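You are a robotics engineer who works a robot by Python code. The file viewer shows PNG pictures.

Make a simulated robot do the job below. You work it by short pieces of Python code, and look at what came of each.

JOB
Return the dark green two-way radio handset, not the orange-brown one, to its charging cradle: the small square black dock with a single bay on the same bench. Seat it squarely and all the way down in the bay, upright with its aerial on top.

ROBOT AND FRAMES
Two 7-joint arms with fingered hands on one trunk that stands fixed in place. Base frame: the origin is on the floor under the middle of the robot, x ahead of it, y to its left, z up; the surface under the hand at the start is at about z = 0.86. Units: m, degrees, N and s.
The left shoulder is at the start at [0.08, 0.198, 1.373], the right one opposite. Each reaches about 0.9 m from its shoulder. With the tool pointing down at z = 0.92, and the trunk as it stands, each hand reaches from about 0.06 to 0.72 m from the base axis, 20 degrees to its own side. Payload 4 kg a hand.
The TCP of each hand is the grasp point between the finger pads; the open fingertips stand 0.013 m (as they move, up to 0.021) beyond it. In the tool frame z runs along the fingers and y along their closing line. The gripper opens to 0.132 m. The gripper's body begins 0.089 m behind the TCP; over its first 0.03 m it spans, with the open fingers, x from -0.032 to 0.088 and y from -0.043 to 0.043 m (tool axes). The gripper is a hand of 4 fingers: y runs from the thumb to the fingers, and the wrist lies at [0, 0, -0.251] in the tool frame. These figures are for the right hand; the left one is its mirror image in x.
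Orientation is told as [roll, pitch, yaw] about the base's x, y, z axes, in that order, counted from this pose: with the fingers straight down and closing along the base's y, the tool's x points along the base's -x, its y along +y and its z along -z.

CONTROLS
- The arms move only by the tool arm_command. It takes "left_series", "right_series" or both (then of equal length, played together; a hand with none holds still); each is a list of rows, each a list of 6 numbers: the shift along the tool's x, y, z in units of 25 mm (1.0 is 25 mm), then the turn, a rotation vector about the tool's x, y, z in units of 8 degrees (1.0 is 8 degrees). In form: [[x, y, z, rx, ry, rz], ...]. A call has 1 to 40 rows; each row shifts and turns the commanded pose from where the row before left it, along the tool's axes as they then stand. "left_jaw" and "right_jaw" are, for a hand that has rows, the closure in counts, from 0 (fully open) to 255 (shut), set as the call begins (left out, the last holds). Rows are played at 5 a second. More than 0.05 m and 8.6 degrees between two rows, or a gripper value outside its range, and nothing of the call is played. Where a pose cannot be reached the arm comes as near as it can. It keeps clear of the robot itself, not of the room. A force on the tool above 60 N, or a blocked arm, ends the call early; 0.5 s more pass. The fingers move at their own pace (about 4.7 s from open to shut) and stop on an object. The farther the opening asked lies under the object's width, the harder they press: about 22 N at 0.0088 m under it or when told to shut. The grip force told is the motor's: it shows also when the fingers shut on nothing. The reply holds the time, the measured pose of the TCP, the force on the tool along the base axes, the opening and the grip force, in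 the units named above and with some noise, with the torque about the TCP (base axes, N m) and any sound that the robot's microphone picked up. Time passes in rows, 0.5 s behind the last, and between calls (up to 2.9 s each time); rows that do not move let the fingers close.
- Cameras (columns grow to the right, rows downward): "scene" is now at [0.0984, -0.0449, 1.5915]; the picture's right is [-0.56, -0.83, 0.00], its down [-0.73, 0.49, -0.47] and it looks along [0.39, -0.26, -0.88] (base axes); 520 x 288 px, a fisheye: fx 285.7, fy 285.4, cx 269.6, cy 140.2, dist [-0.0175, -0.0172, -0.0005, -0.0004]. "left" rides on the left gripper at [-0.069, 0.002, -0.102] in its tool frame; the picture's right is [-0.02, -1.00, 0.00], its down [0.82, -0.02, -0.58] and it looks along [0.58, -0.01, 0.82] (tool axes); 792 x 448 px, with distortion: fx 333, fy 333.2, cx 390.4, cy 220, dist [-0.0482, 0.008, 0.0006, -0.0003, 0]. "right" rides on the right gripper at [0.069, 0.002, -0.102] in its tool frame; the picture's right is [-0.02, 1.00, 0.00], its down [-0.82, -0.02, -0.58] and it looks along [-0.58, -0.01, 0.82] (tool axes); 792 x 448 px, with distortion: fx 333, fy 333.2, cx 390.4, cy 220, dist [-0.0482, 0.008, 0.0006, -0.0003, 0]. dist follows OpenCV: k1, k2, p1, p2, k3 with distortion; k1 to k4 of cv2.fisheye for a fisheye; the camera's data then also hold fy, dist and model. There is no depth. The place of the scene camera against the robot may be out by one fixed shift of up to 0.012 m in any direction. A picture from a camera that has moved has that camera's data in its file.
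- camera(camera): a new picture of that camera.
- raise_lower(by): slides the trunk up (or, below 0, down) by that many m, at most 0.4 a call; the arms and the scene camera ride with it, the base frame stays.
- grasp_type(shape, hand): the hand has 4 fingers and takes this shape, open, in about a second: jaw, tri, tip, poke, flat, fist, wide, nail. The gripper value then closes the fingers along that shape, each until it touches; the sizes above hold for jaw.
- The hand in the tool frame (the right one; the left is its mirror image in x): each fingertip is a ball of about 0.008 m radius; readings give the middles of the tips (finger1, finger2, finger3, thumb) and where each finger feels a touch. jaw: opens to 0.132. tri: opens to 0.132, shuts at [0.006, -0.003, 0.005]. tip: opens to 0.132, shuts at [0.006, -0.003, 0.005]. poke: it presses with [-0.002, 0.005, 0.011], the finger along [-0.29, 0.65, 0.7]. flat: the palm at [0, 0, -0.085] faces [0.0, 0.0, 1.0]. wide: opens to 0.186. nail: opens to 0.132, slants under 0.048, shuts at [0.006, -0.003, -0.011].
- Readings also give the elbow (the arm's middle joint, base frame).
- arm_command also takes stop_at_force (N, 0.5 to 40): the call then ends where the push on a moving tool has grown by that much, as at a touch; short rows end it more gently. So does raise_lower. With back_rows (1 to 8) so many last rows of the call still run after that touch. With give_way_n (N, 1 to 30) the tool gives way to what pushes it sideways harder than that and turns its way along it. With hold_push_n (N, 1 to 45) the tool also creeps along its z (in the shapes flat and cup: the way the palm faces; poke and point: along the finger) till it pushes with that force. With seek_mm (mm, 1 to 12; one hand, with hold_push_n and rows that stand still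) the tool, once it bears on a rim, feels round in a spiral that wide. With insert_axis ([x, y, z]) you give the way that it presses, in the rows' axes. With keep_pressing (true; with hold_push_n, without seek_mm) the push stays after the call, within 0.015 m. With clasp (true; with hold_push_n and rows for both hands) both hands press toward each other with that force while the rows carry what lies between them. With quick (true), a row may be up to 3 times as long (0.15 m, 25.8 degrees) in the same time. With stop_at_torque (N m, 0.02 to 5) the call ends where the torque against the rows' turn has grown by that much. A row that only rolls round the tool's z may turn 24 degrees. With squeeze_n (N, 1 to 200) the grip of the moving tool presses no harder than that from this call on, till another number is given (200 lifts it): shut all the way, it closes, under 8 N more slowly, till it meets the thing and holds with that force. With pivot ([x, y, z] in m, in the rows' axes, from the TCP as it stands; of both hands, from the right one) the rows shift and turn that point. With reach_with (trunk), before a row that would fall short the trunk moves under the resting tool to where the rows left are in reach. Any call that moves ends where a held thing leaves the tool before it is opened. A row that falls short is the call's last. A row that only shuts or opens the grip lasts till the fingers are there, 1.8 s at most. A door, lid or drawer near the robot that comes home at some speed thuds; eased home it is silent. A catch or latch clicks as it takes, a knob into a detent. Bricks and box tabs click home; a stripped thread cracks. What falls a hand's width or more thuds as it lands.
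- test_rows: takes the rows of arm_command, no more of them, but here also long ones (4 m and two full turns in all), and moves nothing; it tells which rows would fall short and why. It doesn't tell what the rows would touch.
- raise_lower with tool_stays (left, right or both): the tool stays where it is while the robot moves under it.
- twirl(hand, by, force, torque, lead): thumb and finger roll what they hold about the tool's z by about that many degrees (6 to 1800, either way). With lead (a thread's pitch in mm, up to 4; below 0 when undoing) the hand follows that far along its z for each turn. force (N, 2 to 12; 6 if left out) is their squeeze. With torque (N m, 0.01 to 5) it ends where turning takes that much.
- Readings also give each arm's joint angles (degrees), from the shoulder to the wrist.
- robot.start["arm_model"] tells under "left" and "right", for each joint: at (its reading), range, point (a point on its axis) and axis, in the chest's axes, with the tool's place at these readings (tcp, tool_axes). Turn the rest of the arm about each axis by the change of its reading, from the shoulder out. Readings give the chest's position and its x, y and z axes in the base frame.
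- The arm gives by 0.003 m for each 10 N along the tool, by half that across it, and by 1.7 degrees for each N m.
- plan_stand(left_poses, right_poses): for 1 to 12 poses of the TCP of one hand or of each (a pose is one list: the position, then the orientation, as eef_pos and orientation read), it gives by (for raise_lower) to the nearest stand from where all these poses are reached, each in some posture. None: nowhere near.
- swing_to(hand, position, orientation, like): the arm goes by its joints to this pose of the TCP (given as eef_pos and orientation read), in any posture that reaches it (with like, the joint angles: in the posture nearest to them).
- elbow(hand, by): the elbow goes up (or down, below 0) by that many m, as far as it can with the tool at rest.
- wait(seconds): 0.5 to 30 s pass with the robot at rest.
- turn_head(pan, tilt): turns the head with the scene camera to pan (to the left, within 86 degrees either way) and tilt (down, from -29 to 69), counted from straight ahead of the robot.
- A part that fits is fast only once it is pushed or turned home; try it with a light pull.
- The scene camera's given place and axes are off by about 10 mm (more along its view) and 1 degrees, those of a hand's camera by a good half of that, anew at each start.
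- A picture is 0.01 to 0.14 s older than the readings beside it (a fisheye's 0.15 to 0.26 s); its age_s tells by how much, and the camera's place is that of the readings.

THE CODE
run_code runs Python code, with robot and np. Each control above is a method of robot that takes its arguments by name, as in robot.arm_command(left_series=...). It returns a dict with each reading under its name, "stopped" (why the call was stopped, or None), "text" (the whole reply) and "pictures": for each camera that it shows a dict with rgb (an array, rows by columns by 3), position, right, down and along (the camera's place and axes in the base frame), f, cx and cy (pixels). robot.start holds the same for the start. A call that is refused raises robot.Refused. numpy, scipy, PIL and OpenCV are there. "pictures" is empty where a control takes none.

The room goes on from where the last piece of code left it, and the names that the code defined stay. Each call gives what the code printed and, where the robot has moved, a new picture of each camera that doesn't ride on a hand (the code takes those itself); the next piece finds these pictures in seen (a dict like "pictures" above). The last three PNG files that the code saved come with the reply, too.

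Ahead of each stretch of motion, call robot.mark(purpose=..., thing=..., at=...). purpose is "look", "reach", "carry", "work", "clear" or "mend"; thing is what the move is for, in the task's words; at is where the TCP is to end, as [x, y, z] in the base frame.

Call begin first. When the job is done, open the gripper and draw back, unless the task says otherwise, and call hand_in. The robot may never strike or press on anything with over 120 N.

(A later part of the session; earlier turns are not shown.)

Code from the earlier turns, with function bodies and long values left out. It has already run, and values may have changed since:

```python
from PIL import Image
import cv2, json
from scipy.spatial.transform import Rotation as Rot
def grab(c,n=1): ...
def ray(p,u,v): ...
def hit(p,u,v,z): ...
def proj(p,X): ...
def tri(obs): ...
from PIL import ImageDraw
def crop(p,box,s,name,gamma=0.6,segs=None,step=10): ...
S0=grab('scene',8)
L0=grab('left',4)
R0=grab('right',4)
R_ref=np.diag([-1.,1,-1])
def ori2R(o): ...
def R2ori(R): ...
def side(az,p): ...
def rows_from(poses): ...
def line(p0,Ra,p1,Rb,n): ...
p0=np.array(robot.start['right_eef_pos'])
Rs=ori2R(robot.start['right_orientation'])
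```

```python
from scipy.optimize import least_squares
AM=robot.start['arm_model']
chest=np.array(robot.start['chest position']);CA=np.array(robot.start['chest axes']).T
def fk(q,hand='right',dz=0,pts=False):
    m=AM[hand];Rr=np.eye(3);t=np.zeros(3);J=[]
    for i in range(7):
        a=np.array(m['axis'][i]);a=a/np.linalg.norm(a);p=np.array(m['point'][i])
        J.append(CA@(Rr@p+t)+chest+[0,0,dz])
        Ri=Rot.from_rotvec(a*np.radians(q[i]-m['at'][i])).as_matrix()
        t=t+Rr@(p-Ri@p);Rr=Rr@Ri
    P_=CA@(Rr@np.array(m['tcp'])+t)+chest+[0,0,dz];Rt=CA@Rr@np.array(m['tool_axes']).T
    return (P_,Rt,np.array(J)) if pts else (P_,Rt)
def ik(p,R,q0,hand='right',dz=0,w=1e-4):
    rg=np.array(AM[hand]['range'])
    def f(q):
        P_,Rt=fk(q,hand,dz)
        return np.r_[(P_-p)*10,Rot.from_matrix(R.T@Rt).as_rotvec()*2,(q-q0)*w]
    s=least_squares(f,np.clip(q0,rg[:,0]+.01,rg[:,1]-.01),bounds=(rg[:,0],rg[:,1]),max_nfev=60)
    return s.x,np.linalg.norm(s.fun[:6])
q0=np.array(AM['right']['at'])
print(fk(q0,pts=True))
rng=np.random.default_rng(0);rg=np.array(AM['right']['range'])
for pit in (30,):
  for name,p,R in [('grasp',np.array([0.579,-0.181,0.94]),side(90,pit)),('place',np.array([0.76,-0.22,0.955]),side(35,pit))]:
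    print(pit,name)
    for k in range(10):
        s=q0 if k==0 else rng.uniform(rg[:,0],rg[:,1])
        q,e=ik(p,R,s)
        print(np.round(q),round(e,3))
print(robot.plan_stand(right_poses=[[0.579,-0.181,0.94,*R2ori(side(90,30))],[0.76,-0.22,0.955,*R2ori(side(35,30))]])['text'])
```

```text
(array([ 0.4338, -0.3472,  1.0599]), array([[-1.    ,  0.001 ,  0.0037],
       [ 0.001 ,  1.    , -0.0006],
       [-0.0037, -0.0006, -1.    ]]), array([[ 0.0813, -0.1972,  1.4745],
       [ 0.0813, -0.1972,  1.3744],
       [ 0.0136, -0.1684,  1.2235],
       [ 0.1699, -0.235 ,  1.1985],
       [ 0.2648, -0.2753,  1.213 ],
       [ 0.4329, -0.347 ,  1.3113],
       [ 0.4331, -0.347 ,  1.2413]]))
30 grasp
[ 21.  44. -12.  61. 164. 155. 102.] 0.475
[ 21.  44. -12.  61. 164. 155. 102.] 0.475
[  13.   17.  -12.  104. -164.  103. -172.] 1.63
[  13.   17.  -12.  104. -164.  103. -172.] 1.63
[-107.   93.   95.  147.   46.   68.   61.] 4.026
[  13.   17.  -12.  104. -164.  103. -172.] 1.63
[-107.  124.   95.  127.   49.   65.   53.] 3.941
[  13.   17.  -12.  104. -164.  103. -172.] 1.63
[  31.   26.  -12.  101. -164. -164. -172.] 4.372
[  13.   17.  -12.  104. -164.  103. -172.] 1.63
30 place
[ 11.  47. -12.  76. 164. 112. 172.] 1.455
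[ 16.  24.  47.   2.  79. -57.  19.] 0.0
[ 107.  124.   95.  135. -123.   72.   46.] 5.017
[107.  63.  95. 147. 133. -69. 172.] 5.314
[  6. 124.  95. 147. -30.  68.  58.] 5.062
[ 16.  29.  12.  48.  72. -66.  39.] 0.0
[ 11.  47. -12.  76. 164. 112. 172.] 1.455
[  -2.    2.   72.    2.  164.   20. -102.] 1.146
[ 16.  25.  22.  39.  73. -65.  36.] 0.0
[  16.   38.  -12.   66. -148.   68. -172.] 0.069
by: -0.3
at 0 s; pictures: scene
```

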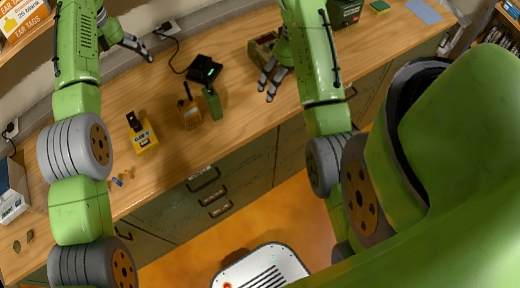

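```python
for dz in (0,-0.1,-0.2,-0.3):
 for pit in (30,):
  for name,p,R in [('grasp',np.array([0.579,-0.181,0.94]),side(90,pit)),('place',np.array([0.76,-0.22,0.955]),side(35,pit))]:
    print(dz,pit,name)
    for s in ([20,20,30,45,60,-100,0],[20,20,30,45,60,-100,-60],[20,0,60,45,140,140,90]):
        q,e=ik(p,R,np.array(s,float),dz=dz)
        print('  ',np.round(q),round(e,3),fk(q,dz=dz,pts=True)[2][3:6].round(2).tolist())
```

```text
0 30 grasp
   [  22.   32.   29.   15.   99. -126.   20.] 0.0 [[0.31, -0.29, 1.18], [0.39, -0.32, 1.12], [0.58, -0.4, 1.07]]
   [  22.   34.   34.    2.   95. -121.   13.] 0.0 [[0.33, -0.3, 1.21], [0.4, -0.33, 1.14], [0.58, -0.4, 1.07]]
   [ 21.  44. -12.  61. 164. 155. 102.] 0.475 [[0.3, -0.28, 1.13], [0.39, -0.32, 1.1], [0.59, -0.39, 1.11]]
0 30 place
   [ 16.  24.  26.  36.  73. -64.  35.] 0.0 [[0.29, -0.26, 1.14], [0.38, -0.29, 1.1], [0.58, -0.34, 1.08]]
   [ 16.  22.  37.  21.  75. -61.  29.] 0.0 [[0.3, -0.26, 1.16], [0.39, -0.29, 1.11], [0.58, -0.34, 1.08]]
   [ 11.  47. -12.  76. 164. 112. 172.] 1.455 [[0.33, -0.25, 1.14], [0.43, -0.27, 1.15], [0.62, -0.31, 1.22]]
-0.1 30 grasp
   [  22.   22.   58.    5.  107. -135.   35.] 0.0 [[0.3, -0.29, 1.13], [0.39, -0.32, 1.08], [0.58, -0.4, 1.07]]
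   [  22.   23.   59.    2.  106. -134.   33.] 0.0 [[0.3, -0.29, 1.13], [0.39, -0.32, 1.09], [0.58, -0.4, 1.07]]
   [ 21.  35.   9.  59. 164. 164. 106.] 0.191 [[0.31, -0.28, 1.04], [0.4, -0.32, 1.03], [0.59, -0.39, 1.08]]
-0.1 30 place
   [ 16.  19.  40.  43.  70. -76.  53.] 0.0 [[0.29, -0.26, 1.06], [0.39, -0.29, 1.04], [0.58, -0.34, 1.08]]
   [ 16.  16.  52.  28.  71. -72.  47.] 0.0 [[0.29, -0.26, 1.08], [0.38, -0.29, 1.06], [0.58, -0.34, 1.08]]
   [ 13.  52. -12.  81. 164. 122. 172.] 1.193 [[0.34, -0.26, 1.07], [0.44, -0.28, 1.09], [0.62, -0.32, 1.19]]
-0.2 30 grasp
   [  22.   23.   72.    2.  119. -147.   54.] 0.0 [[0.29, -0.28, 1.07], [0.39, -0.32, 1.04], [0.58, -0.4, 1.07]]
   [  22.   23.   72.    2.  119. -147.   54.] 0.0 [[0.29, -0.28, 1.07], [0.39, -0.32, 1.04], [0.58, -0.4, 1.07]]
   [ 21.  25.  60.  19. 164. 164. 106.] 0.191 [[0.31, -0.28, 1.04], [0.4, -0.32, 1.03], [0.59, -0.39, 1.08]]
-0.2 30 place
   [ 16.  20.  50.  44.  70. -86.  66.] 0.0 [[0.3, -0.26, 0.99], [0.4, -0.29, 1.0], [0.58, -0.34, 1.08]]
   [ 16.  17.  62.  29.  70. -82.  61.] 0.0 [[0.29, -0.26, 1.02], [0.39, -0.29, 1.02], [0.58, -0.34, 1.08]]
   [ 14.  59. -12.  84. 164. 131. 172.] 0.992 [[0.36, -0.27, 1.0], [0.46, -0.29, 1.04], [0.61, -0.33, 1.17]]
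-0.3 30 grasp
   [  22.   30.   76.    2.  137. -161.   77.] 0.0 [[0.3, -0.29, 1.01], [0.4, -0.32, 1.0], [0.58, -0.4, 1.07]]
   [  22.   30.   76.    2.  137. -161.   77.] 0.0 [[0.3, -0.29, 1.01], [0.4, -0.32, 1.0], [0.58, -0.4, 1.07]]
   [ 20.  31.  77.   2. 164. 164. 111.] 0.233 [[0.3, -0.28, 1.02], [0.4, -0.32, 1.02], [0.58, -0.38, 1.09]]
-0.3 30 place
   [ 16.  27.  58.  39.  72. -95.  77.] 0.0 [[0.32, -0.27, 0.94], [0.42, -0.3, 0.97], [0.58, -0.34, 1.08]]
   [ 16.  25.  70.  24.  71. -90.  71.] 0.0 [[0.31, -0.26, 0.97], [0.41, -0.29, 0.98], [0.58, -0.34, 1.08]]
   [ 16.  68. -12.  82. 164. 138. 172.] 0.853 [[0.38, -0.28, 0.95], [0.47, -0.31, 1.0], [0.61, -0.34, 1.15]]
at 0 s; pictures: none, as the robot has not moved
```

```python
crop(S0,(0,0,130,130),7,'a.png')
print('bench back',hit(R0,400,394,0.86),'front',hit(R0,400,103,0.86))
for q in [(0,62),(50,19),(0,69),(52,24)]:
    d=ray(S0,*q); print([S0['position']+d*(x-S0['position'][0])/d[0] for x in (0.7,0.76,0.82)])
print('green box',[hit(S0,*q,0.86) for q in [(334,31),(358,22)]],hit(R0,60,286,0.86))
qg=np.array([22,25,35,20,99,-126,20.])
Rg=side(90,30);pg=np.array([0.579,-0.181,0.94])
for pre,Rpre in [(pg-Rg[:,2]*0.08+[0,0,0.03],Rg),(np.array([0.60,-0.30,1.05]),side(70,30))]:
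    qp,e=ik(pre,Rpre,qg);print(pre,qp.round(),e)
    for t in np.linspace(0,1,11):
        P_,Rt,J=fk(q0+(qp-q0)*t,pts=True)
        u=(pre-p0)/np.linalg.norm(pre-p0);s=np.clip((P_-p0)@u,0,np.linalg.norm(pre-p0))
        print(round(t,1),P_.round(3),Rt[:,2].round(2),J[5].round(2),round(np.linalg.norm(P_-p0-s*u),3))
```

```text
bench back [ 0.9643 -0.3425  0.86  ] front [ 0.4532 -0.3379  0.86  ]
[array([0.7   , 0.2601, 1.3397]), array([0.76  , 0.2905, 1.3146]), array([0.82  , 0.3209, 1.2895])]
[array([0.7   , 0.1004, 1.3452]), array([0.76  , 0.1148, 1.3206]), array([0.82  , 0.1293, 1.296 ])]
[array([0.7   , 0.2717, 1.3247]), array([0.76  , 0.3032, 1.2981]), array([0.82  , 0.3348, 1.2715])]
[array([0.7   , 0.102 , 1.3311]), array([0.76  , 0.1167, 1.3051]), array([0.82  , 0.1313, 1.2791])]
green box [array([ 0.6872, -0.7541,  0.86  ]), array([ 0.6829, -0.894 ,  0.86  ])] [ 0.6782 -0.8003  0.86  ]
[ 0.579  -0.2503  1.01  ] [  29.   37.   36.    7.  107. -139.   29.] 1.4311289839960903e-05
0.0 [ 0.434 -0.347  1.06 ] [ 0. -0. -1.] [ 0.43 -0.35  1.31] 0.004
0.1 [ 0.44  -0.465  1.057] [-0.05 -0.42 -0.91] [ 0.45 -0.36  1.29] 0.116
0.2 [ 0.482 -0.56   1.093] [ 0.03 -0.74 -0.67] [ 0.47 -0.37  1.26] 0.219
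0.3 [ 0.555 -0.612  1.147] [ 0.25 -0.9  -0.37] [ 0.49 -0.39  1.24] 0.302
0.4 [ 0.644 -0.611  1.196] [ 0.53 -0.84 -0.09] [ 0.51 -0.4   1.22] 0.362
0.5 [ 0.729 -0.559  1.222] [ 0.81 -0.58  0.09] [ 0.53 -0.41  1.2 ] 0.39
0.6 [ 0.785 -0.473  1.218] [ 0.97 -0.19  0.14] [ 0.54 -0.42  1.18] 0.367
0.7 [ 0.796 -0.374  1.183] [0.97 0.25 0.06] [ 0.55 -0.44  1.17] 0.304
0.8 [ 0.758 -0.29   1.127] [ 0.77  0.63 -0.11] [ 0.56 -0.45  1.15] 0.218
0.9 [ 0.679 -0.245  1.065] [ 0.42  0.85 -0.31] [ 0.57 -0.46  1.14] 0.114
1.0 [ 0.579 -0.25   1.01 ] [ 0.    0.87 -0.5 ] [ 0.58 -0.47  1.14] 0.0
[ 0.6  -0.3   1.05] [  35.   22.   52.   17.  106. -130.   40.] 1.5159025166170034e-05
0.0 [ 0.434 -0.347  1.06 ] [ 0. -0. -1.] [ 0.43 -0.35  1.31] 0.004
0.1 [ 0.435 -0.465  1.064] [-0.04 -0.41 -0.91] [ 0.45 -0.36  1.29] 0.116
0.2 [ 0.466 -0.562  1.106] [ 0.03 -0.74 -0.68] [ 0.46 -0.38  1.28] 0.221
0.3 [ 0.524 -0.62   1.168] [ 0.21 -0.91 -0.36] [ 0.47 -0.39  1.26] 0.306
0.4 [ 0.599 -0.63   1.229] [ 0.46 -0.88 -0.06] [ 0.48 -0.41  1.24] 0.361
0.5 [ 0.674 -0.593  1.27 ] [ 0.72 -0.67  0.16] [ 0.49 -0.42  1.23] 0.373
0.6 [ 0.732 -0.522  1.278] [ 0.91 -0.32  0.24] [ 0.5  -0.44  1.22] 0.344
0.7 [ 0.756 -0.435  1.25 ] [0.98 0.09 0.18] [ 0.51 -0.46  1.2 ] 0.287
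0.8 [ 0.739 -0.356  1.194] [0.89 0.46 0.  ] [ 0.52 -0.47  1.19] 0.208
0.9 [ 0.683 -0.306  1.122] [ 0.64  0.73 -0.25] [ 0.52 -0.49  1.18] 0.11
1.0 [ 0.6  -0.3   1.05] [ 0.3   0.81 -0.5 ] [ 0.53 -0.5   1.18] 0.0
at 0 s; pictures: a.png
```

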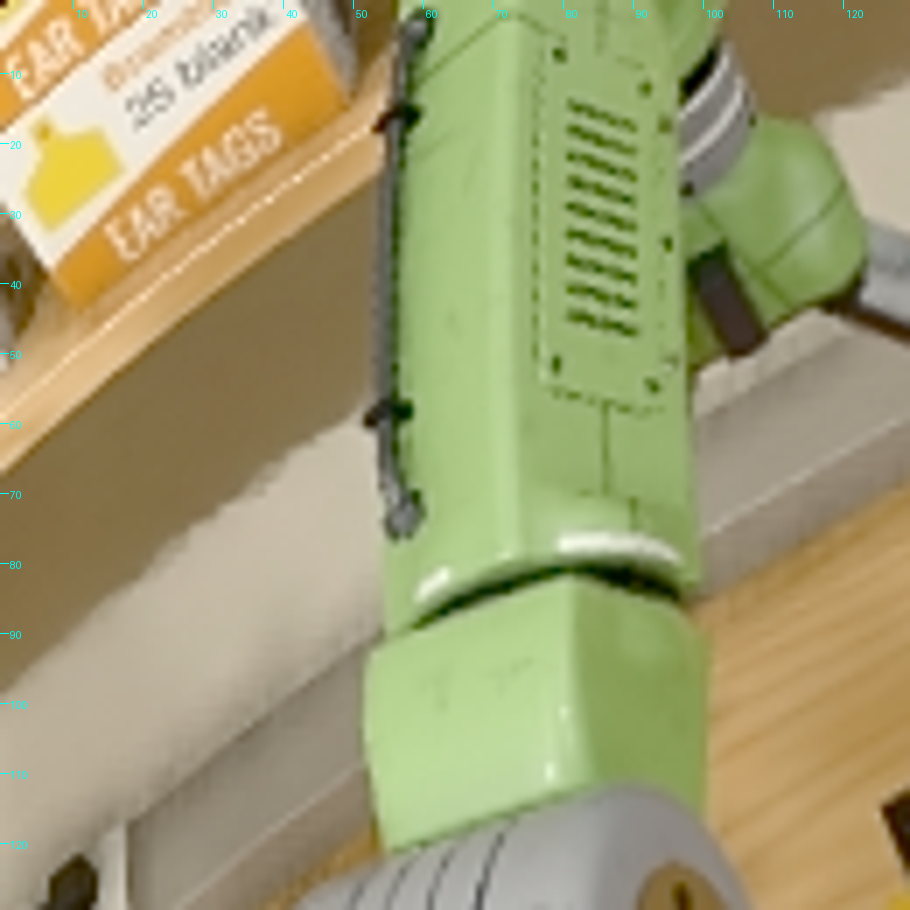

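```python
import time
m_=AM['right'];AX=np.array(m_['axis']);AX/=np.linalg.norm(AX,axis=1)[:,None];PT=np.array(m_['point']);AT=np.array(m_['at'])
def fkv(Q):
    n=len(Q);Rr=np.tile(np.eye(3),(n,1,1));t=np.zeros((n,3))
    for i in range(7):
        Ri=Rot.from_rotvec(AX[i][None]*np.radians(Q[:,i]-AT[i])[:,None]).as_matrix()
        t=t+np.einsum('nij,nj->ni',Rr,PT[i]-Ri@PT[i]);Rr=Rr@Ri
    return (Rr@np.array(m_['tcp'])+t)@CA.T+chest, CA@Rr@np.array(m_['tool_axes']).T
HP=np.array([[sx*.028,sy*.082,.013] for sx in(-1,1) for sy in(-1,1)]+[[0.09,0,-.1],[-.04,0,-.1],[0,0,-.25]])
Rpre=side(88,32);pre=np.array([0.577,-0.27,1.0])
N=22
qp,e=ik(pre,Rpre,qg);print(qp,e)
def res(x):
    Q=np.vstack([q0,x.reshape(N,7)]);Pp,Rr=fkv(Q)
    dP=np.diff(Pp,axis=0)/0.025
    dR=Rot.from_matrix(np.transpose(Rr[:-1],(0,2,1))@Rr[1:]).as_rotvec(degrees=True)/8
    dQ=np.diff(Q,axis=0)/np.array([5,5,6,6,12,12,12])
    H=Pp[:,None]+np.einsum('nij,kj->nki',Rr,HP)
    c1=np.maximum(0,0.985-H[...,2])*(H[...,1]<-0.33)*200
    c1b=np.minimum(np.maximum(0,0.985-H[...,2]),np.maximum(0,H[...,0]-0.66))*200
    c2=np.minimum(np.maximum(0,H[...,2]-1.2),np.maximum(0,H[...,0]-0.66))*200
    c3=np.minimum(np.maximum(0,0.085-np.linalg.norm(H[...,:2]-[0.58,-0.181],axis=-1)),np.maximum(0,1.1-H[...,2]))*200
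    end=np.r_[(Pp[-1]-pre)*3000,Rot.from_matrix(Rpre.T@Rr[-1]).as_rotvec()*500]
    return np.r_[dP.ravel(),dR.ravel(),dQ.ravel(),np.diff(dP,axis=0).ravel()*2,c1.ravel(),c1b.ravel(),c2.ravel(),c3.ravel(),end]
lo=np.tile(rg[:,0]+4,N);hi=np.tile(rg[:,1]-2,N)
x0=np.clip(np.linspace(q0,qp,N+1)[1:].ravel(),lo+.1,hi-.1)
t=time.time();s=least_squares(res,x0,bounds=(lo,hi),max_nfev=60,x_scale=10);print(time.time()-t,s.cost)
Q=np.vstack([q0,s.x.reshape(N,7)]);Pp,Rr=fkv(Q)
for q,P_,R_ in zip(Q,Pp,Rr): print(q.round(),P_.round(3),R_[:,2].round(2),R_[:,0].round(2))
def orth(R): return Rot.from_matrix(R).as_matrix()
path=[(p0,Rs)]+[(P_,orth(R_)) for P_,R_ in zip(Pp[1:],Rr[1:])]
Rp=side(35,30)
rest=line(pre,Rpre,pg,Rg,3)[1:]+line(pg,Rg,pg+[0,0,0.08],Rg,2)[1:]+line(pg+[0,0,0.08],Rg,np.array([0.76,-0.22,1.02]),Rp,8)[1:]+[(np.array([0.76,-0.22,0.955]),Rp)]
print(robot.test_rows(right_series=rows_from(path+rest))['text'])
```

```text
[  30.3311   36.8263   34.6853    8.6363  104.0349 -137.89     28.0301] 1.3445647386965937e-05
4.236744403839111 63.28062792182575
[ 23. -26.  96.  49. 106. 164.  -7.] [ 0.434 -0.347  1.06 ] [ 0. -0. -1.] [-1.  0. -0.]
[ 20. -24.  93.  50. 113. 149.  -2.] [ 0.459 -0.362  1.062] [ 0.06 -0.13 -0.99] [-0.99 -0.15 -0.04]
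[ 17. -23.  91.  50. 118. 135.   1.] [ 0.486 -0.376  1.063] [ 0.13 -0.25 -0.96] [-0.95 -0.3  -0.05]
[ 15. -23.  89.  51. 121. 121.   4.] [ 0.515 -0.39   1.064] [ 0.22 -0.36 -0.9 ] [-0.9  -0.43 -0.05]
[ 13. -23.  87.  51. 124. 107.   6.] [ 0.544 -0.403  1.065] [ 0.32 -0.46 -0.83] [-0.84 -0.54 -0.02]
[ 12. -23.  85.  51. 126.  93.   8.] [ 0.573 -0.413  1.066] [ 0.42 -0.53 -0.73] [-0.77 -0.64  0.02]
[ 11. -24.  82.  50. 128.  78.   9.] [ 0.601 -0.422  1.068] [ 0.53 -0.58 -0.62] [-0.69 -0.72  0.09]
[ 12. -24.  79.  49. 128.  62.  11.] [ 0.627 -0.428  1.069] [ 0.63 -0.6  -0.49] [-0.6  -0.78  0.17]
[ 13. -24.  75.  48. 128.  46.  13.] [ 0.649 -0.43   1.071] [ 0.73 -0.58 -0.35] [-0.52 -0.81  0.27]
[ 15. -23.  72.  46. 128.  29.  16.] [ 0.666 -0.43   1.072] [ 0.82 -0.53 -0.22] [-0.43 -0.82  0.38]
[ 18. -21.  68.  44. 127.  12.  18.] [ 0.679 -0.426  1.071] [ 0.89 -0.44 -0.1 ] [-0.34 -0.81  0.48]
[ 21. -19.  64.  42. 125.  -4.  21.] [ 0.687 -0.419  1.068] [ 0.95 -0.31 -0.01] [-0.25 -0.77  0.59]
[ 25. -15.  60.  39. 124. -20.  23.] [ 0.691 -0.41   1.064] [ 0.98 -0.17  0.05] [-0.16 -0.71  0.68]
[ 29. -11.  57.  37. 122. -35.  24.] [ 0.69  -0.399  1.059] [ 1.   -0.02  0.08] [-0.07 -0.64  0.77]
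[ 32.  -7.  53.  34. 120. -50.  26.] [ 0.685 -0.388  1.054] [0.99 0.14 0.08] [ 0.01 -0.54  0.84]
[ 35.  -2.  50.  32. 119. -64.  27.] [ 0.678 -0.376  1.049] [0.95 0.3  0.06] [ 0.08 -0.41  0.91]
[ 38.   4.  47.  29. 117. -77.  29.] [ 0.667 -0.364  1.044] [0.89 0.45 0.01] [ 0.13 -0.28  0.95]
[ 39.   9.  45.  27. 115. -90.  30.] [ 0.654 -0.352  1.04 ] [ 0.8   0.59 -0.06] [ 0.17 -0.12  0.98]
[  40.   15.   42.   25.  114. -102.   30.] [ 0.638 -0.34   1.034] [ 0.69  0.71 -0.15] [0.18 0.03 0.98]
[  39.   21.   39.   23.  112. -114.   31.] [ 0.623 -0.327  1.028] [ 0.55  0.8  -0.25] [0.17 0.19 0.97]
[  37.   26.   37.   20.  111. -124.   31.] [ 0.607 -0.309  1.021] [ 0.39  0.85 -0.35] [0.13 0.33 0.94]
[  34.   31.   34.   18.  110. -133.   32.] [ 0.592 -0.29   1.012] [ 0.21  0.87 -0.44] [0.06 0.44 0.9 ]
[  30.   36.   31.   16.  107. -141.   33.] [ 0.577 -0.27   1.   ] [ 0.03  0.85 -0.53] [0.02 0.53 0.85]
every row is in reach
right fingertips at the last pose, as now bent (base frame): [[0.811, -0.27, 0.969], [0.797, -0.281, 0.938], [0.711, -0.16, 0.938], [0.726, -0.149, 0.969]]
at 0 s; pictures: scene
```

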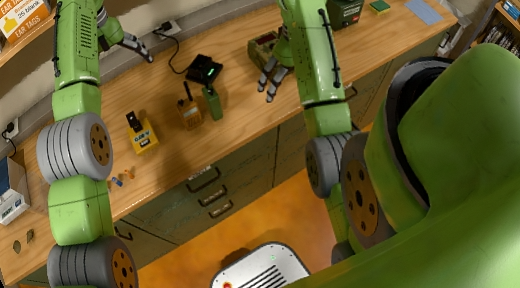

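```python
from scipy.interpolate import CubicSpline
cs=CubicSpline(np.arange(N+1),Q)
def seg(a,b,n):
    Pp,Rr=fkv(cs(np.linspace(a,b,n+1)[1:]));return [(P_,orth(R_)) for P_,R_ in zip(Pp,Rr)]
A=[(p0,Rs)]+seg(0,19,28)
rows=rows_from(A)
print(max(np.linalg.norm(r[3:])*8 for r in rows),max(np.linalg.norm(r[:3])*.025 for r in rows))
H=np.array([P_+HP@R_.T for P_,R_ in A]);print(H.min((0,1)),H.max((0,1)))
tr=robot.test_rows(right_series=rows_from(A+seg(19,22,5)+[(pg,Rg)]))['text'];print(tr)
cmd=(p0,Rs)
def go(poses,**kw):
    global cmd,last
    last=robot.arm_command(right_series=rows_from([cmd]+poses),**kw)
    cmd=poses[-1]
    print('\n'.join(l for l in last['text'].split('\n') if not l.startswith(('left_','head','chest axes'))))
    print('cmd',cmd[0],R2ori(cmd[1]))
    return last
if tr.startswith('every'):
    robot.mark(purpose='reach',thing='dark green two-way radio handset',at=[0.579,-0.181,0.94])
    go(A[1:],right_jaw=60)
    R1=grab('right',4);crop(R1,(0,0,792,448),2,'r.png',0.7,step=50)
```

```text
8.685013790261417 0.021732004966766916
[ 0.3456 -0.5263  0.9847] [ 0.7245 -0.2641  1.31  ]
every row is in reach
right fingertips at the last pose, as now bent (base frame): [[0.651, -0.166, 0.954], [0.651, -0.184, 0.923], [0.503, -0.184, 0.923], [0.503, -0.166, 0.954]]
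Traceback (most recent call last):
  File "code9", line 21, in <module>
    go(A[1:],right_jaw=60)
    ~~^^^^^^^^^^^^^^^^^^^^
  File "code9", line 14, in go
    last=robot.arm_command(right_series=rows_from([cmd]+poses),**kw)
Refused: row 28 steps farther than a row can; nothing moved
at 0 s; pictures: scene
```

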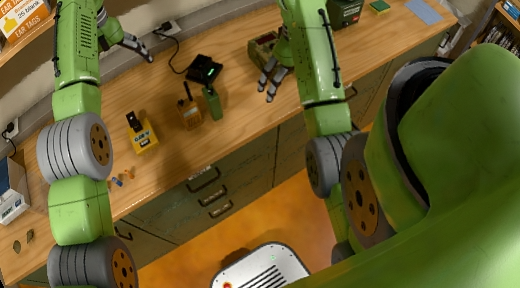

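```python
A=[(p0,Rs)]+seg(0,19,30)
tr=robot.test_rows(right_series=rows_from(A+seg(19,22,5)+[(pg,Rg)]))['text'];print(tr)
if tr.startswith('every'):
    robot.mark(purpose='reach',thing='dark green two-way radio handset',at=[0.579,-0.181,0.94])
    go(A[1:],right_jaw=60)
    R1=grab('right',4);crop(R1,(0,0,792,448),2,'r.png',0.7,step=50)
```

```text
every row is in reach
right fingertips at the last pose, as now bent (base frame): [[0.651, -0.166, 0.954], [0.651, -0.184, 0.923], [0.503, -0.184, 0.923], [0.503, -0.166, 0.954]]
clock: 7.0
right_eef_pos: [0.6221, -0.3272, 1.0267]
right_orientation: [-6.4, 75.3, -130.9]
right_wrist_force: [1.0, 0.3, -0.3]
right_torque: [0.03, 0.0, 0.02]
right_gripper_width: 0.0989
right_gripper_force: 0.2
right_shape: jaw
right_fingertips: [[0.0183, 0.0575, 0.0052], [-0.0184, 0.0579, 0.0044], [-0.0179, -0.0593, 0.0044], [0.0184, -0.0577, 0.0048]]
right_joint angles: [39.2, 20.5, 50.4, 6.8, 111.1, -111.8, 24.8]
right_elbow: [0.2537, -0.3413, 1.196]
right joints allow a turn about the tool's z of: [150.0, -210.0]
trunk travel left (down, up): [-0.783, 0.057]
chest position: [0.0037, -0.0017, 1.3732]
cmd [ 0.6226 -0.3265  1.0283] [  -6.9809   75.4444 -131.6068]
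at 7 s; pictures: scene, r.png
```

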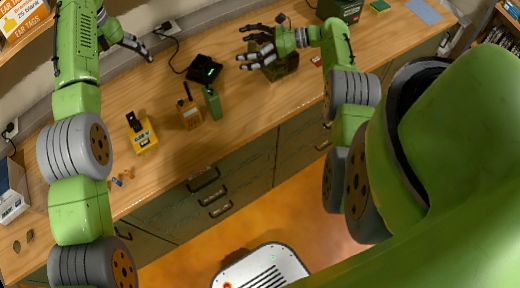

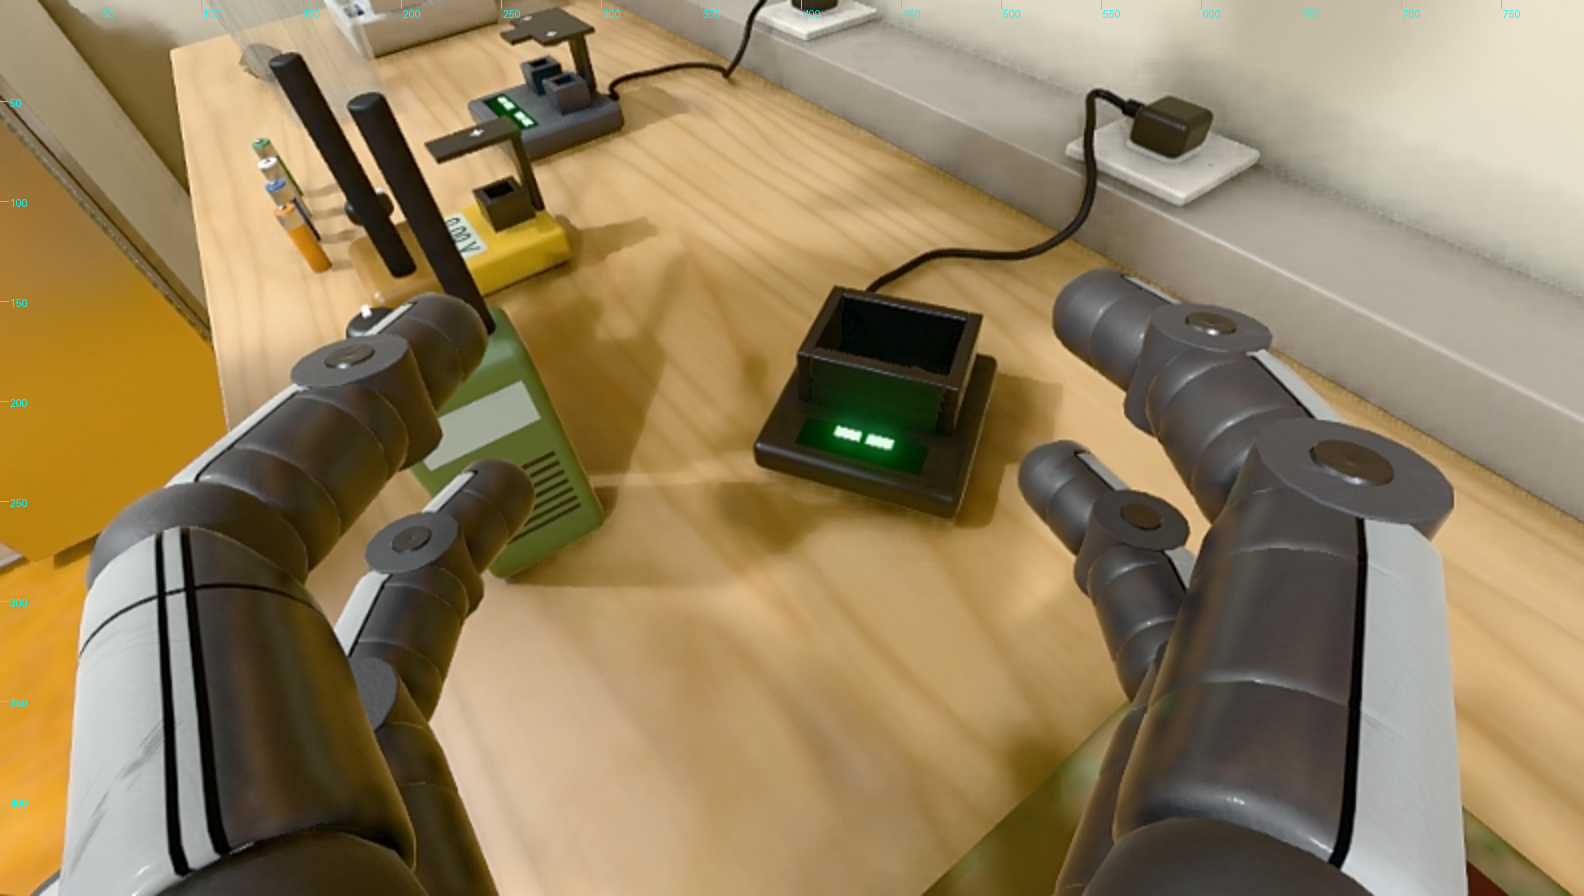

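```python
crop(R1,(370,135,510,270),8,'a.png',0.5)
crop(R0,(425,275,540,380),10,'b.png',0.5)
crop(R1,(120,15,320,300),4,'c.png',0.7)
print({k:v for k,v in R1.items() if k!='rgb'})
```

```text
{'position': array([ 0.5795, -0.3939,  1.121 ]), 'right': array([ 0.8185, -0.5719, -0.0539]), 'down': array([-0.4667, -0.6075, -0.6427]), 'along': array([ 0.3349,  0.5513, -0.7642]), 'f': 333.0, 'cx': 390.4, 'cy': 220.0, 'fy': 333.2, 'dist': array([-0.0482,  0.008 ,  0.0006, -0.0003,  0.    ]), 'model': 'radial', 'age_s': 0.041}
at 7 s; pictures: a.png, b.png, c.png
```

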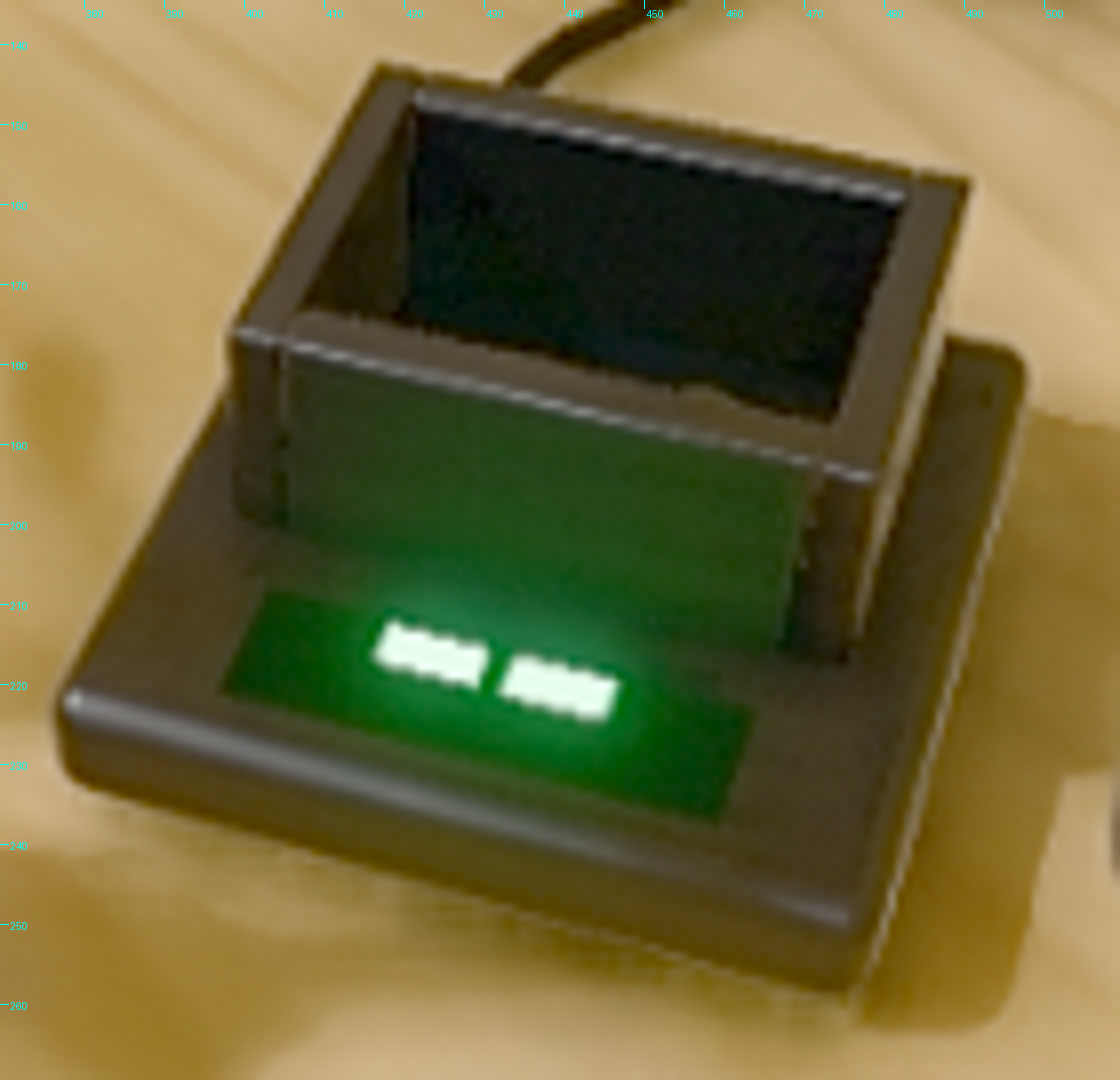

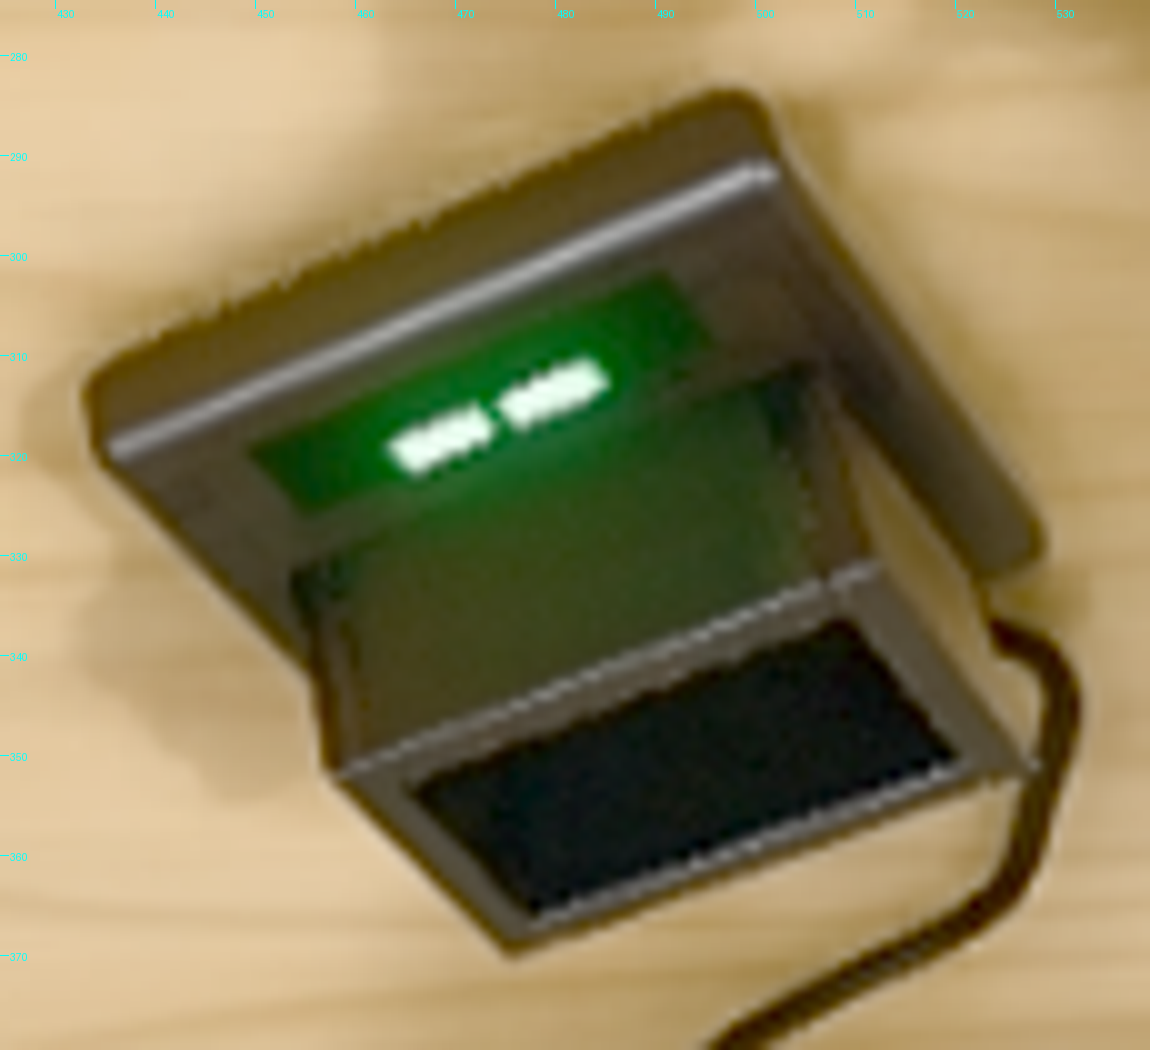

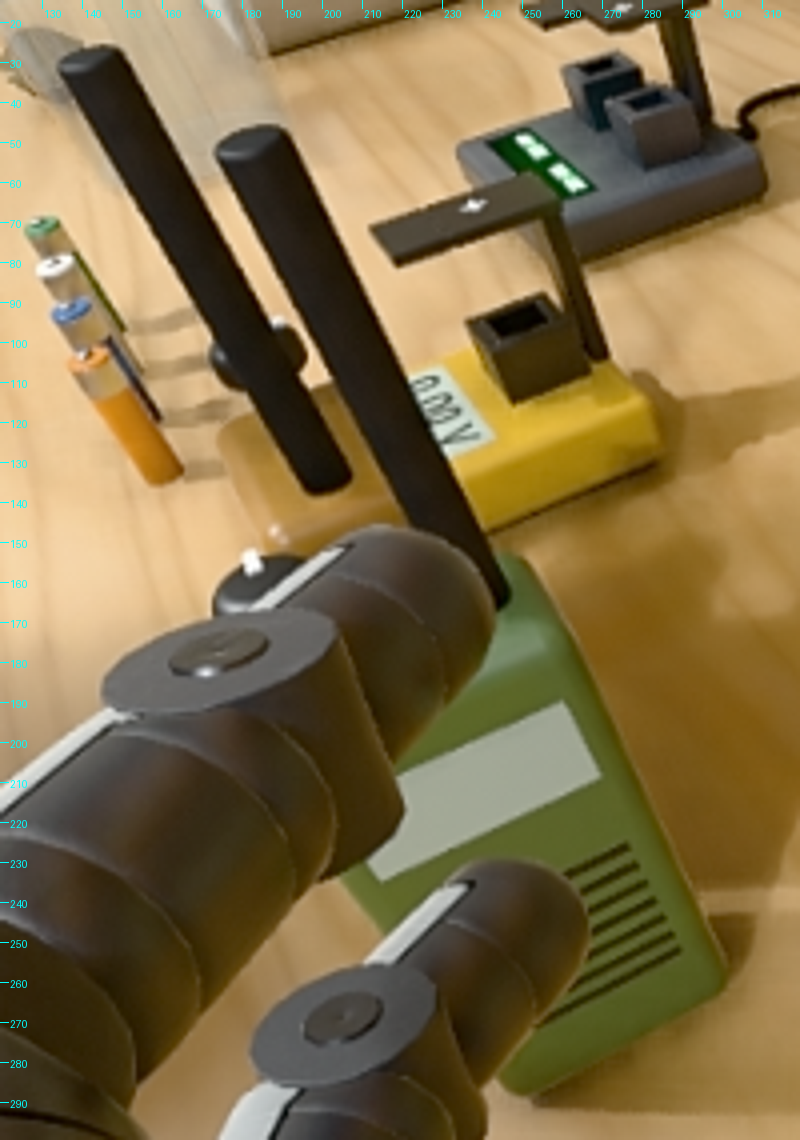

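```python
def px(box,s,X,Y): return (box[0]+X/s-.5,box[1]+Y/s-.5)
a1=lambda X,Y:px((370,135),8,X,Y);b0=lambda X,Y:px((425,275),10,X,Y);c1=lambda X,Y:px((120,15),4,X,Y);g0=lambda X,Y:px((410,180),5,X,Y)
OBS={'FL':[(R1,*a1(228,335)),(R0,*b0(882,563))],'BL':[(R1,*a1(379,62)),(R0,*b0(1042,770))],
'BR':[(R1,*a1(973,178)),(R0,*b0(510,962))],'FR':[(R1,*a1(880,480)),(R0,*b0(328,772))],
'ledL':[(R1,*a1(432,655)),(R0,*b0(553,394))],'ledR':[(R1,*a1(558,687)),(R0,*b0(441,440))],
'gr_low':[(R1,*c1(680,949)),(R0,*g0(600,315))],'gr_top':[(R1,*c1(628,846)),(R0,*g0(664,435))],
'otip':[(R1,*c1(90,60)),(L0,566,200.5)],'obase':[(R1,*c1(327,478)),(L0,530,154.5)],
'batO':[(R1,*c1(88,357)),(L0,272.5,163.5)],'batB':[(R1,*c1(71,307)),(L0,233.5,163.5)],'plus':[(R1,*c1(473,206)),(L0,333.5,52)]}
X={}
for k,o in OBS.items():
    X[k],e=tri(o);print(k,X[k],e)
print([hit(R1,*c1(*q),0.86) for q in [(730,988),(520,1100)]])
def hity(p,u,v,y):
    d=ray(p,u,v); return p['position']+d*(y-p['position'][1])/d[1]
print('aerial tip',hity(R1,*c1(250,142),-0.181),'base',hity(R1,*c1(478,603),-0.181),'knob',hity(R1,*c1(262,588),-0.181))
print('display',[hity(R1,*c1(*q),-0.197) for q in [(563,701),(602,774),(382,882)]])
for P_,R_ in seg(19,22,5): print(P_,(P_+np.array([[.018,.066,.013],[.018,-.066,.013],[-.018,-.066,.013]])@R_.T).round(3).tolist())
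```

```text
FL [ 0.7038 -0.2085  0.9181] [array([-0.2, -1.1]), array([-0.6, -0.7])]
BL [ 0.7481 -0.1793  0.9177] [array([-0.1, -1.1]), array([-0.6, -0.7])]
BR [ 0.7857 -0.2426  0.9203] [array([-0.1, -0.8]), array([-0.4, -0.4])]
FR [ 0.7435 -0.2704  0.9189] [array([-0.1, -0.4]), array([-0.2, -0.2])]
ledL [ 0.7081 -0.2407  0.8889] [array([-0.2, -0.7]), array([-0.4, -0.4])]
ledR [ 0.7156 -0.254   0.89  ] [array([-0.1, -0.4]), array([-0.2, -0.2])]
gr_low [ 0.5913 -0.2039  0.8912] [array([-0.1, -0.5]), array([-0.4, -0.3])]
gr_top [ 0.5913 -0.2041  0.9273] [array([-0.2, -1.2]), array([-0.8, -0.7])]
otip [ 0.5791 -0.1251  1.0515] [array([8.9, 1.9]), array([-1.1,  6.3])]
obase [ 0.5797 -0.1249  0.9735] [array([ 6.5, -0.1]), array([-1.4,  5. ])]
batO [0.5282 0.1381 0.9025] [array([5. , 0.5]), array([-0.4,  4.8])]
batB [0.5276 0.1842 0.9022] [array([4.4, 0.6]), array([-0.3,  4.5])]
plus [0.6544 0.0528 0.9435] [array([ 4.5, -0.3]), array([-1.1,  6.6])]
[array([ 0.5979, -0.1965,  0.86  ]), array([ 0.5458, -0.195 ,  0.86  ])]
aerial tip [ 0.5886 -0.181   1.0538] base [ 0.5879 -0.181   0.9738] knob [ 0.5595 -0.181   0.9926]
display [array([ 0.5926, -0.197 ,  0.9591]), array([ 0.5931, -0.197 ,  0.9393]), array([ 0.5503, -0.197 ,  0.9393])]
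[ 0.6132 -0.3167  1.0241] [[0.68, -0.332, 1.037], [0.564, -0.27, 1.037], [0.558, -0.279, 1.003]]
[ 0.6041 -0.3058  1.0194] [[0.672, -0.313, 1.033], [0.549, -0.264, 1.03], [0.545, -0.277, 0.996]]
[ 0.5951 -0.2942  1.014 ] [[0.663, -0.292, 1.027], [0.536, -0.258, 1.022], [0.533, -0.273, 0.99]]
[ 0.5862 -0.2821  1.0076] [[0.654, -0.272, 1.019], [0.523, -0.253, 1.015], [0.522, -0.27, 0.984]]
[ 0.577 -0.27   1.   ] [[0.644, -0.252, 1.008], [0.512, -0.247, 1.008], [0.511, -0.266, 0.978]]
at 7 s; pictures: none, as the robot has not moved
```

```python
pre=np.array([0.575,-0.262,0.99])
B=seg(19,22,6)
dp=pre-B[-1][0];dr=Rot.from_matrix(Rg@B[-1][1].T).as_rotvec()
B=[(P_+dp*(i+1)/6,Rot.from_rotvec(dr*(i+1)/6).as_matrix()@R_) for i,(P_,R_) in enumerate(B)]
robot.mark(purpose='reach',thing='dark green two-way radio handset',at=[0.576,-0.181,0.94])
go(B)
R2=grab('right',4);crop(R2,(0,0,792,448),2,'r.png',0.7,step=50)
L2=grab('left',4);crop(L2,(0,0,792,448),2,'l.png',0.7,step=50)
```

```text
clock: 9.5
right_eef_pos: [0.5747, -0.2593, 0.9907]
right_orientation: [0.2, 60.2, -89.9]
right_wrist_force: [-0.7, 0.2, -0.9]
right_torque: [0.02, 0.0, -0.01]
right_gripper_width: 0.0989
right_gripper_force: 0.1
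right_shape: jaw
right_fingertips: [[0.0183, 0.0575, 0.0052], [-0.0184, 0.0579, 0.0044], [-0.0179, -0.0593, 0.0044], [0.0184, -0.0577, 0.0048]]
right_joint angles: [29.7, 39.3, 34.7, 1.3, 102.9, -135.9, 22.1]
right_elbow: [0.3208, -0.338, 1.2312]
right joints allow a turn about the tool's z of: [150.0, -220.0]
trunk travel left (down, up): [-0.782, 0.058]
chest position: [0.0038, -0.0014, 1.3732]
cmd [ 0.575 -0.262  0.99 ] [ -0.  60. -90.]
at 10 s; pictures: scene, r.png, l.png
```

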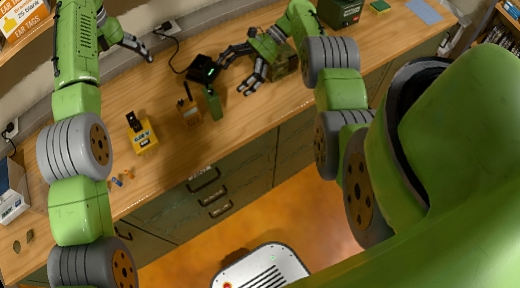

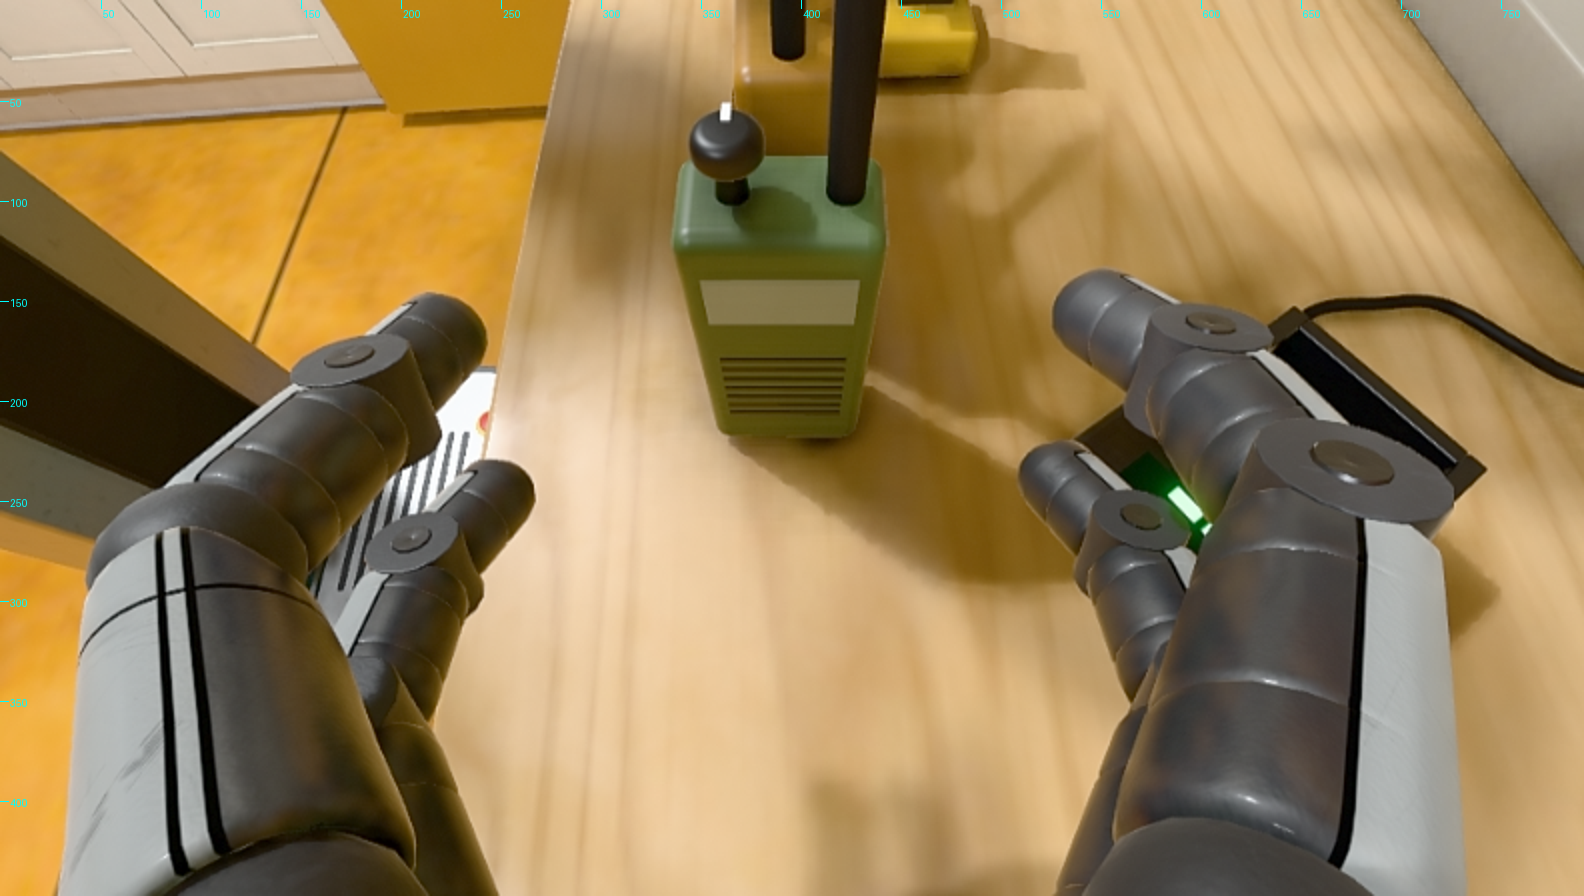

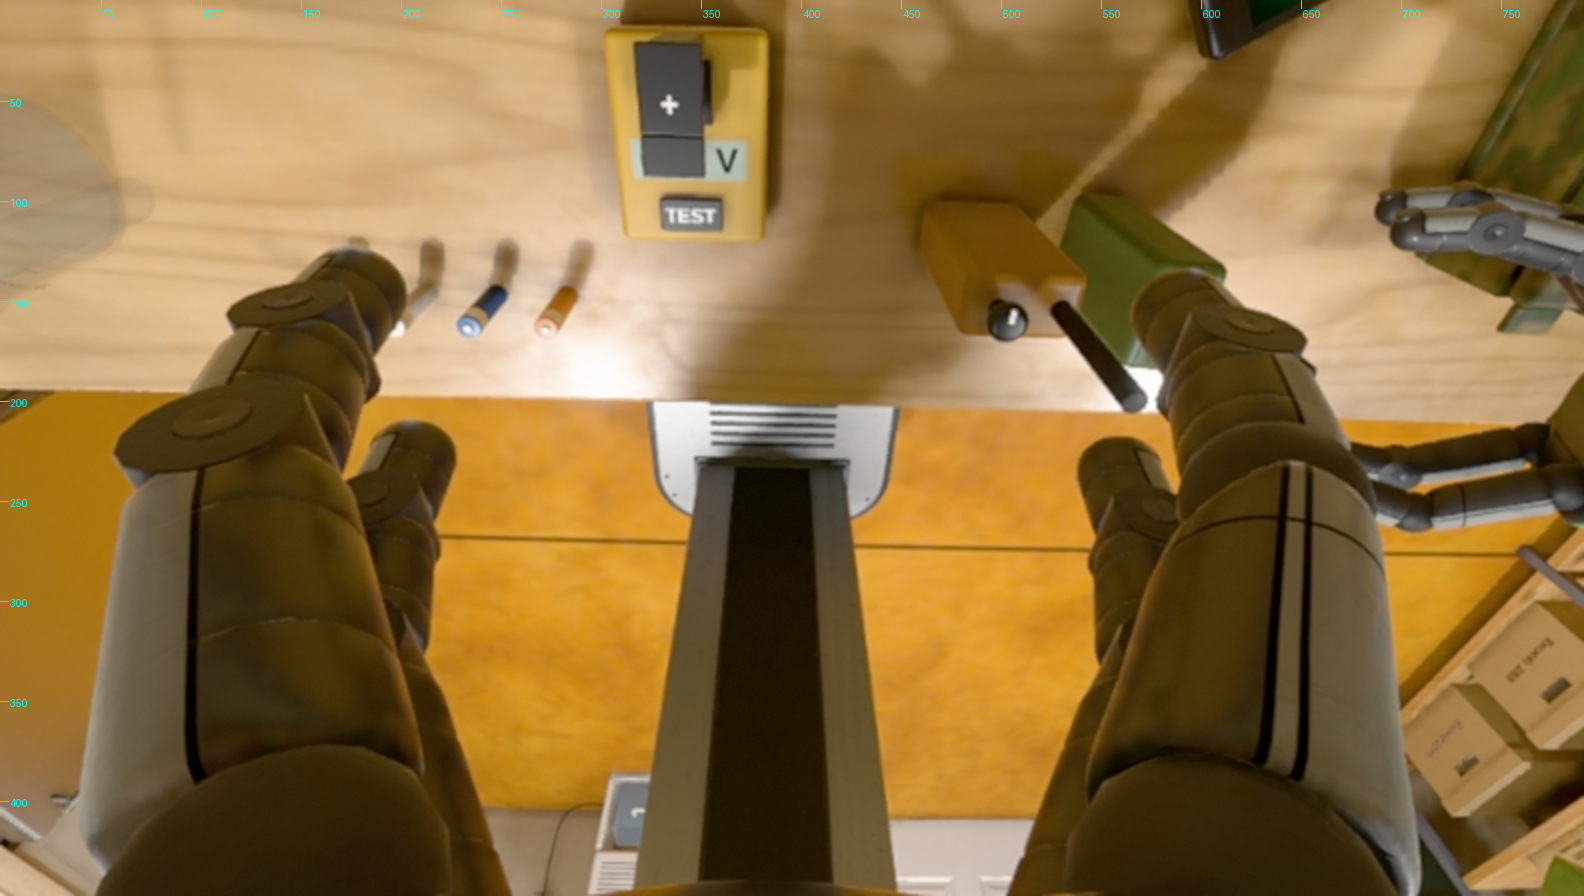

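```python
st2=last
def toolcam(p,pos=(0.069,0.002,-0.102)):
    return p
def pose(r): return np.array(r['right_eef_pos']),ori2R(r['right_orientation'])
# camera in tool frame from repeated readings
acc=[]
for i in range(12):
    r=robot.camera(camera='right');p=r['pictures']['right']
    acc.append(np.r_[p['position'],p['right'],p['down'],p['along']])
print(r.keys());print(np.std(acc,0))
for p,st in [(R0,robot.start),(R2,st2)]:
    P_,R_=pose(st);print(R_.T@(p['position']-P_),R_.T@p['right'],R_.T@p['down'],R_.T@p['along'])
def tipsegs(p,st):
    P_,R_=pose(st);out=[]
    for t in st['right_fingertips']:
        c=P_+R_@np.array(t);d=c-p['position'];d/=np.linalg.norm(d);a=np.cross(d,[0,0,1]);a/=np.linalg.norm(a);b=np.cross(d,a)
        pts=[c+.008*(a*np.cos(h)+b*np.sin(h)) for h in np.linspace(0,2*np.pi,25)]
        out+=list(zip(pts[:-1],pts[1:]))
    return out
crop(R2,(180,120,600,290),4,'a.png',0.7,segs=tipsegs(R2,st2))
crop(R0,(140,120,640,290),3,'b.png',0.7,segs=tipsegs(R0,robot.start))
crop(R2,(320,20,460,230),6,'c.png',0.7)
```

```text
dict_keys(['stopped', 'text', 'taken', 'pictures'])
[0. 0. 0. 0. 0. 0. 0. 0. 0. 0. 0. 0.]
[ 0.0684  0.0041 -0.1044] [-0.0225  0.9998 -0.001 ] [-0.8163 -0.019  -0.5774] [-0.5772 -0.0122  0.8165]
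[ 0.0705  0.001  -0.1018] [-0.0247  0.9997  0.0035] [-0.8167 -0.0181 -0.5767] [-0.5765 -0.017   0.8169]
at 10 s; pictures: a.png, b.png, c.png
```

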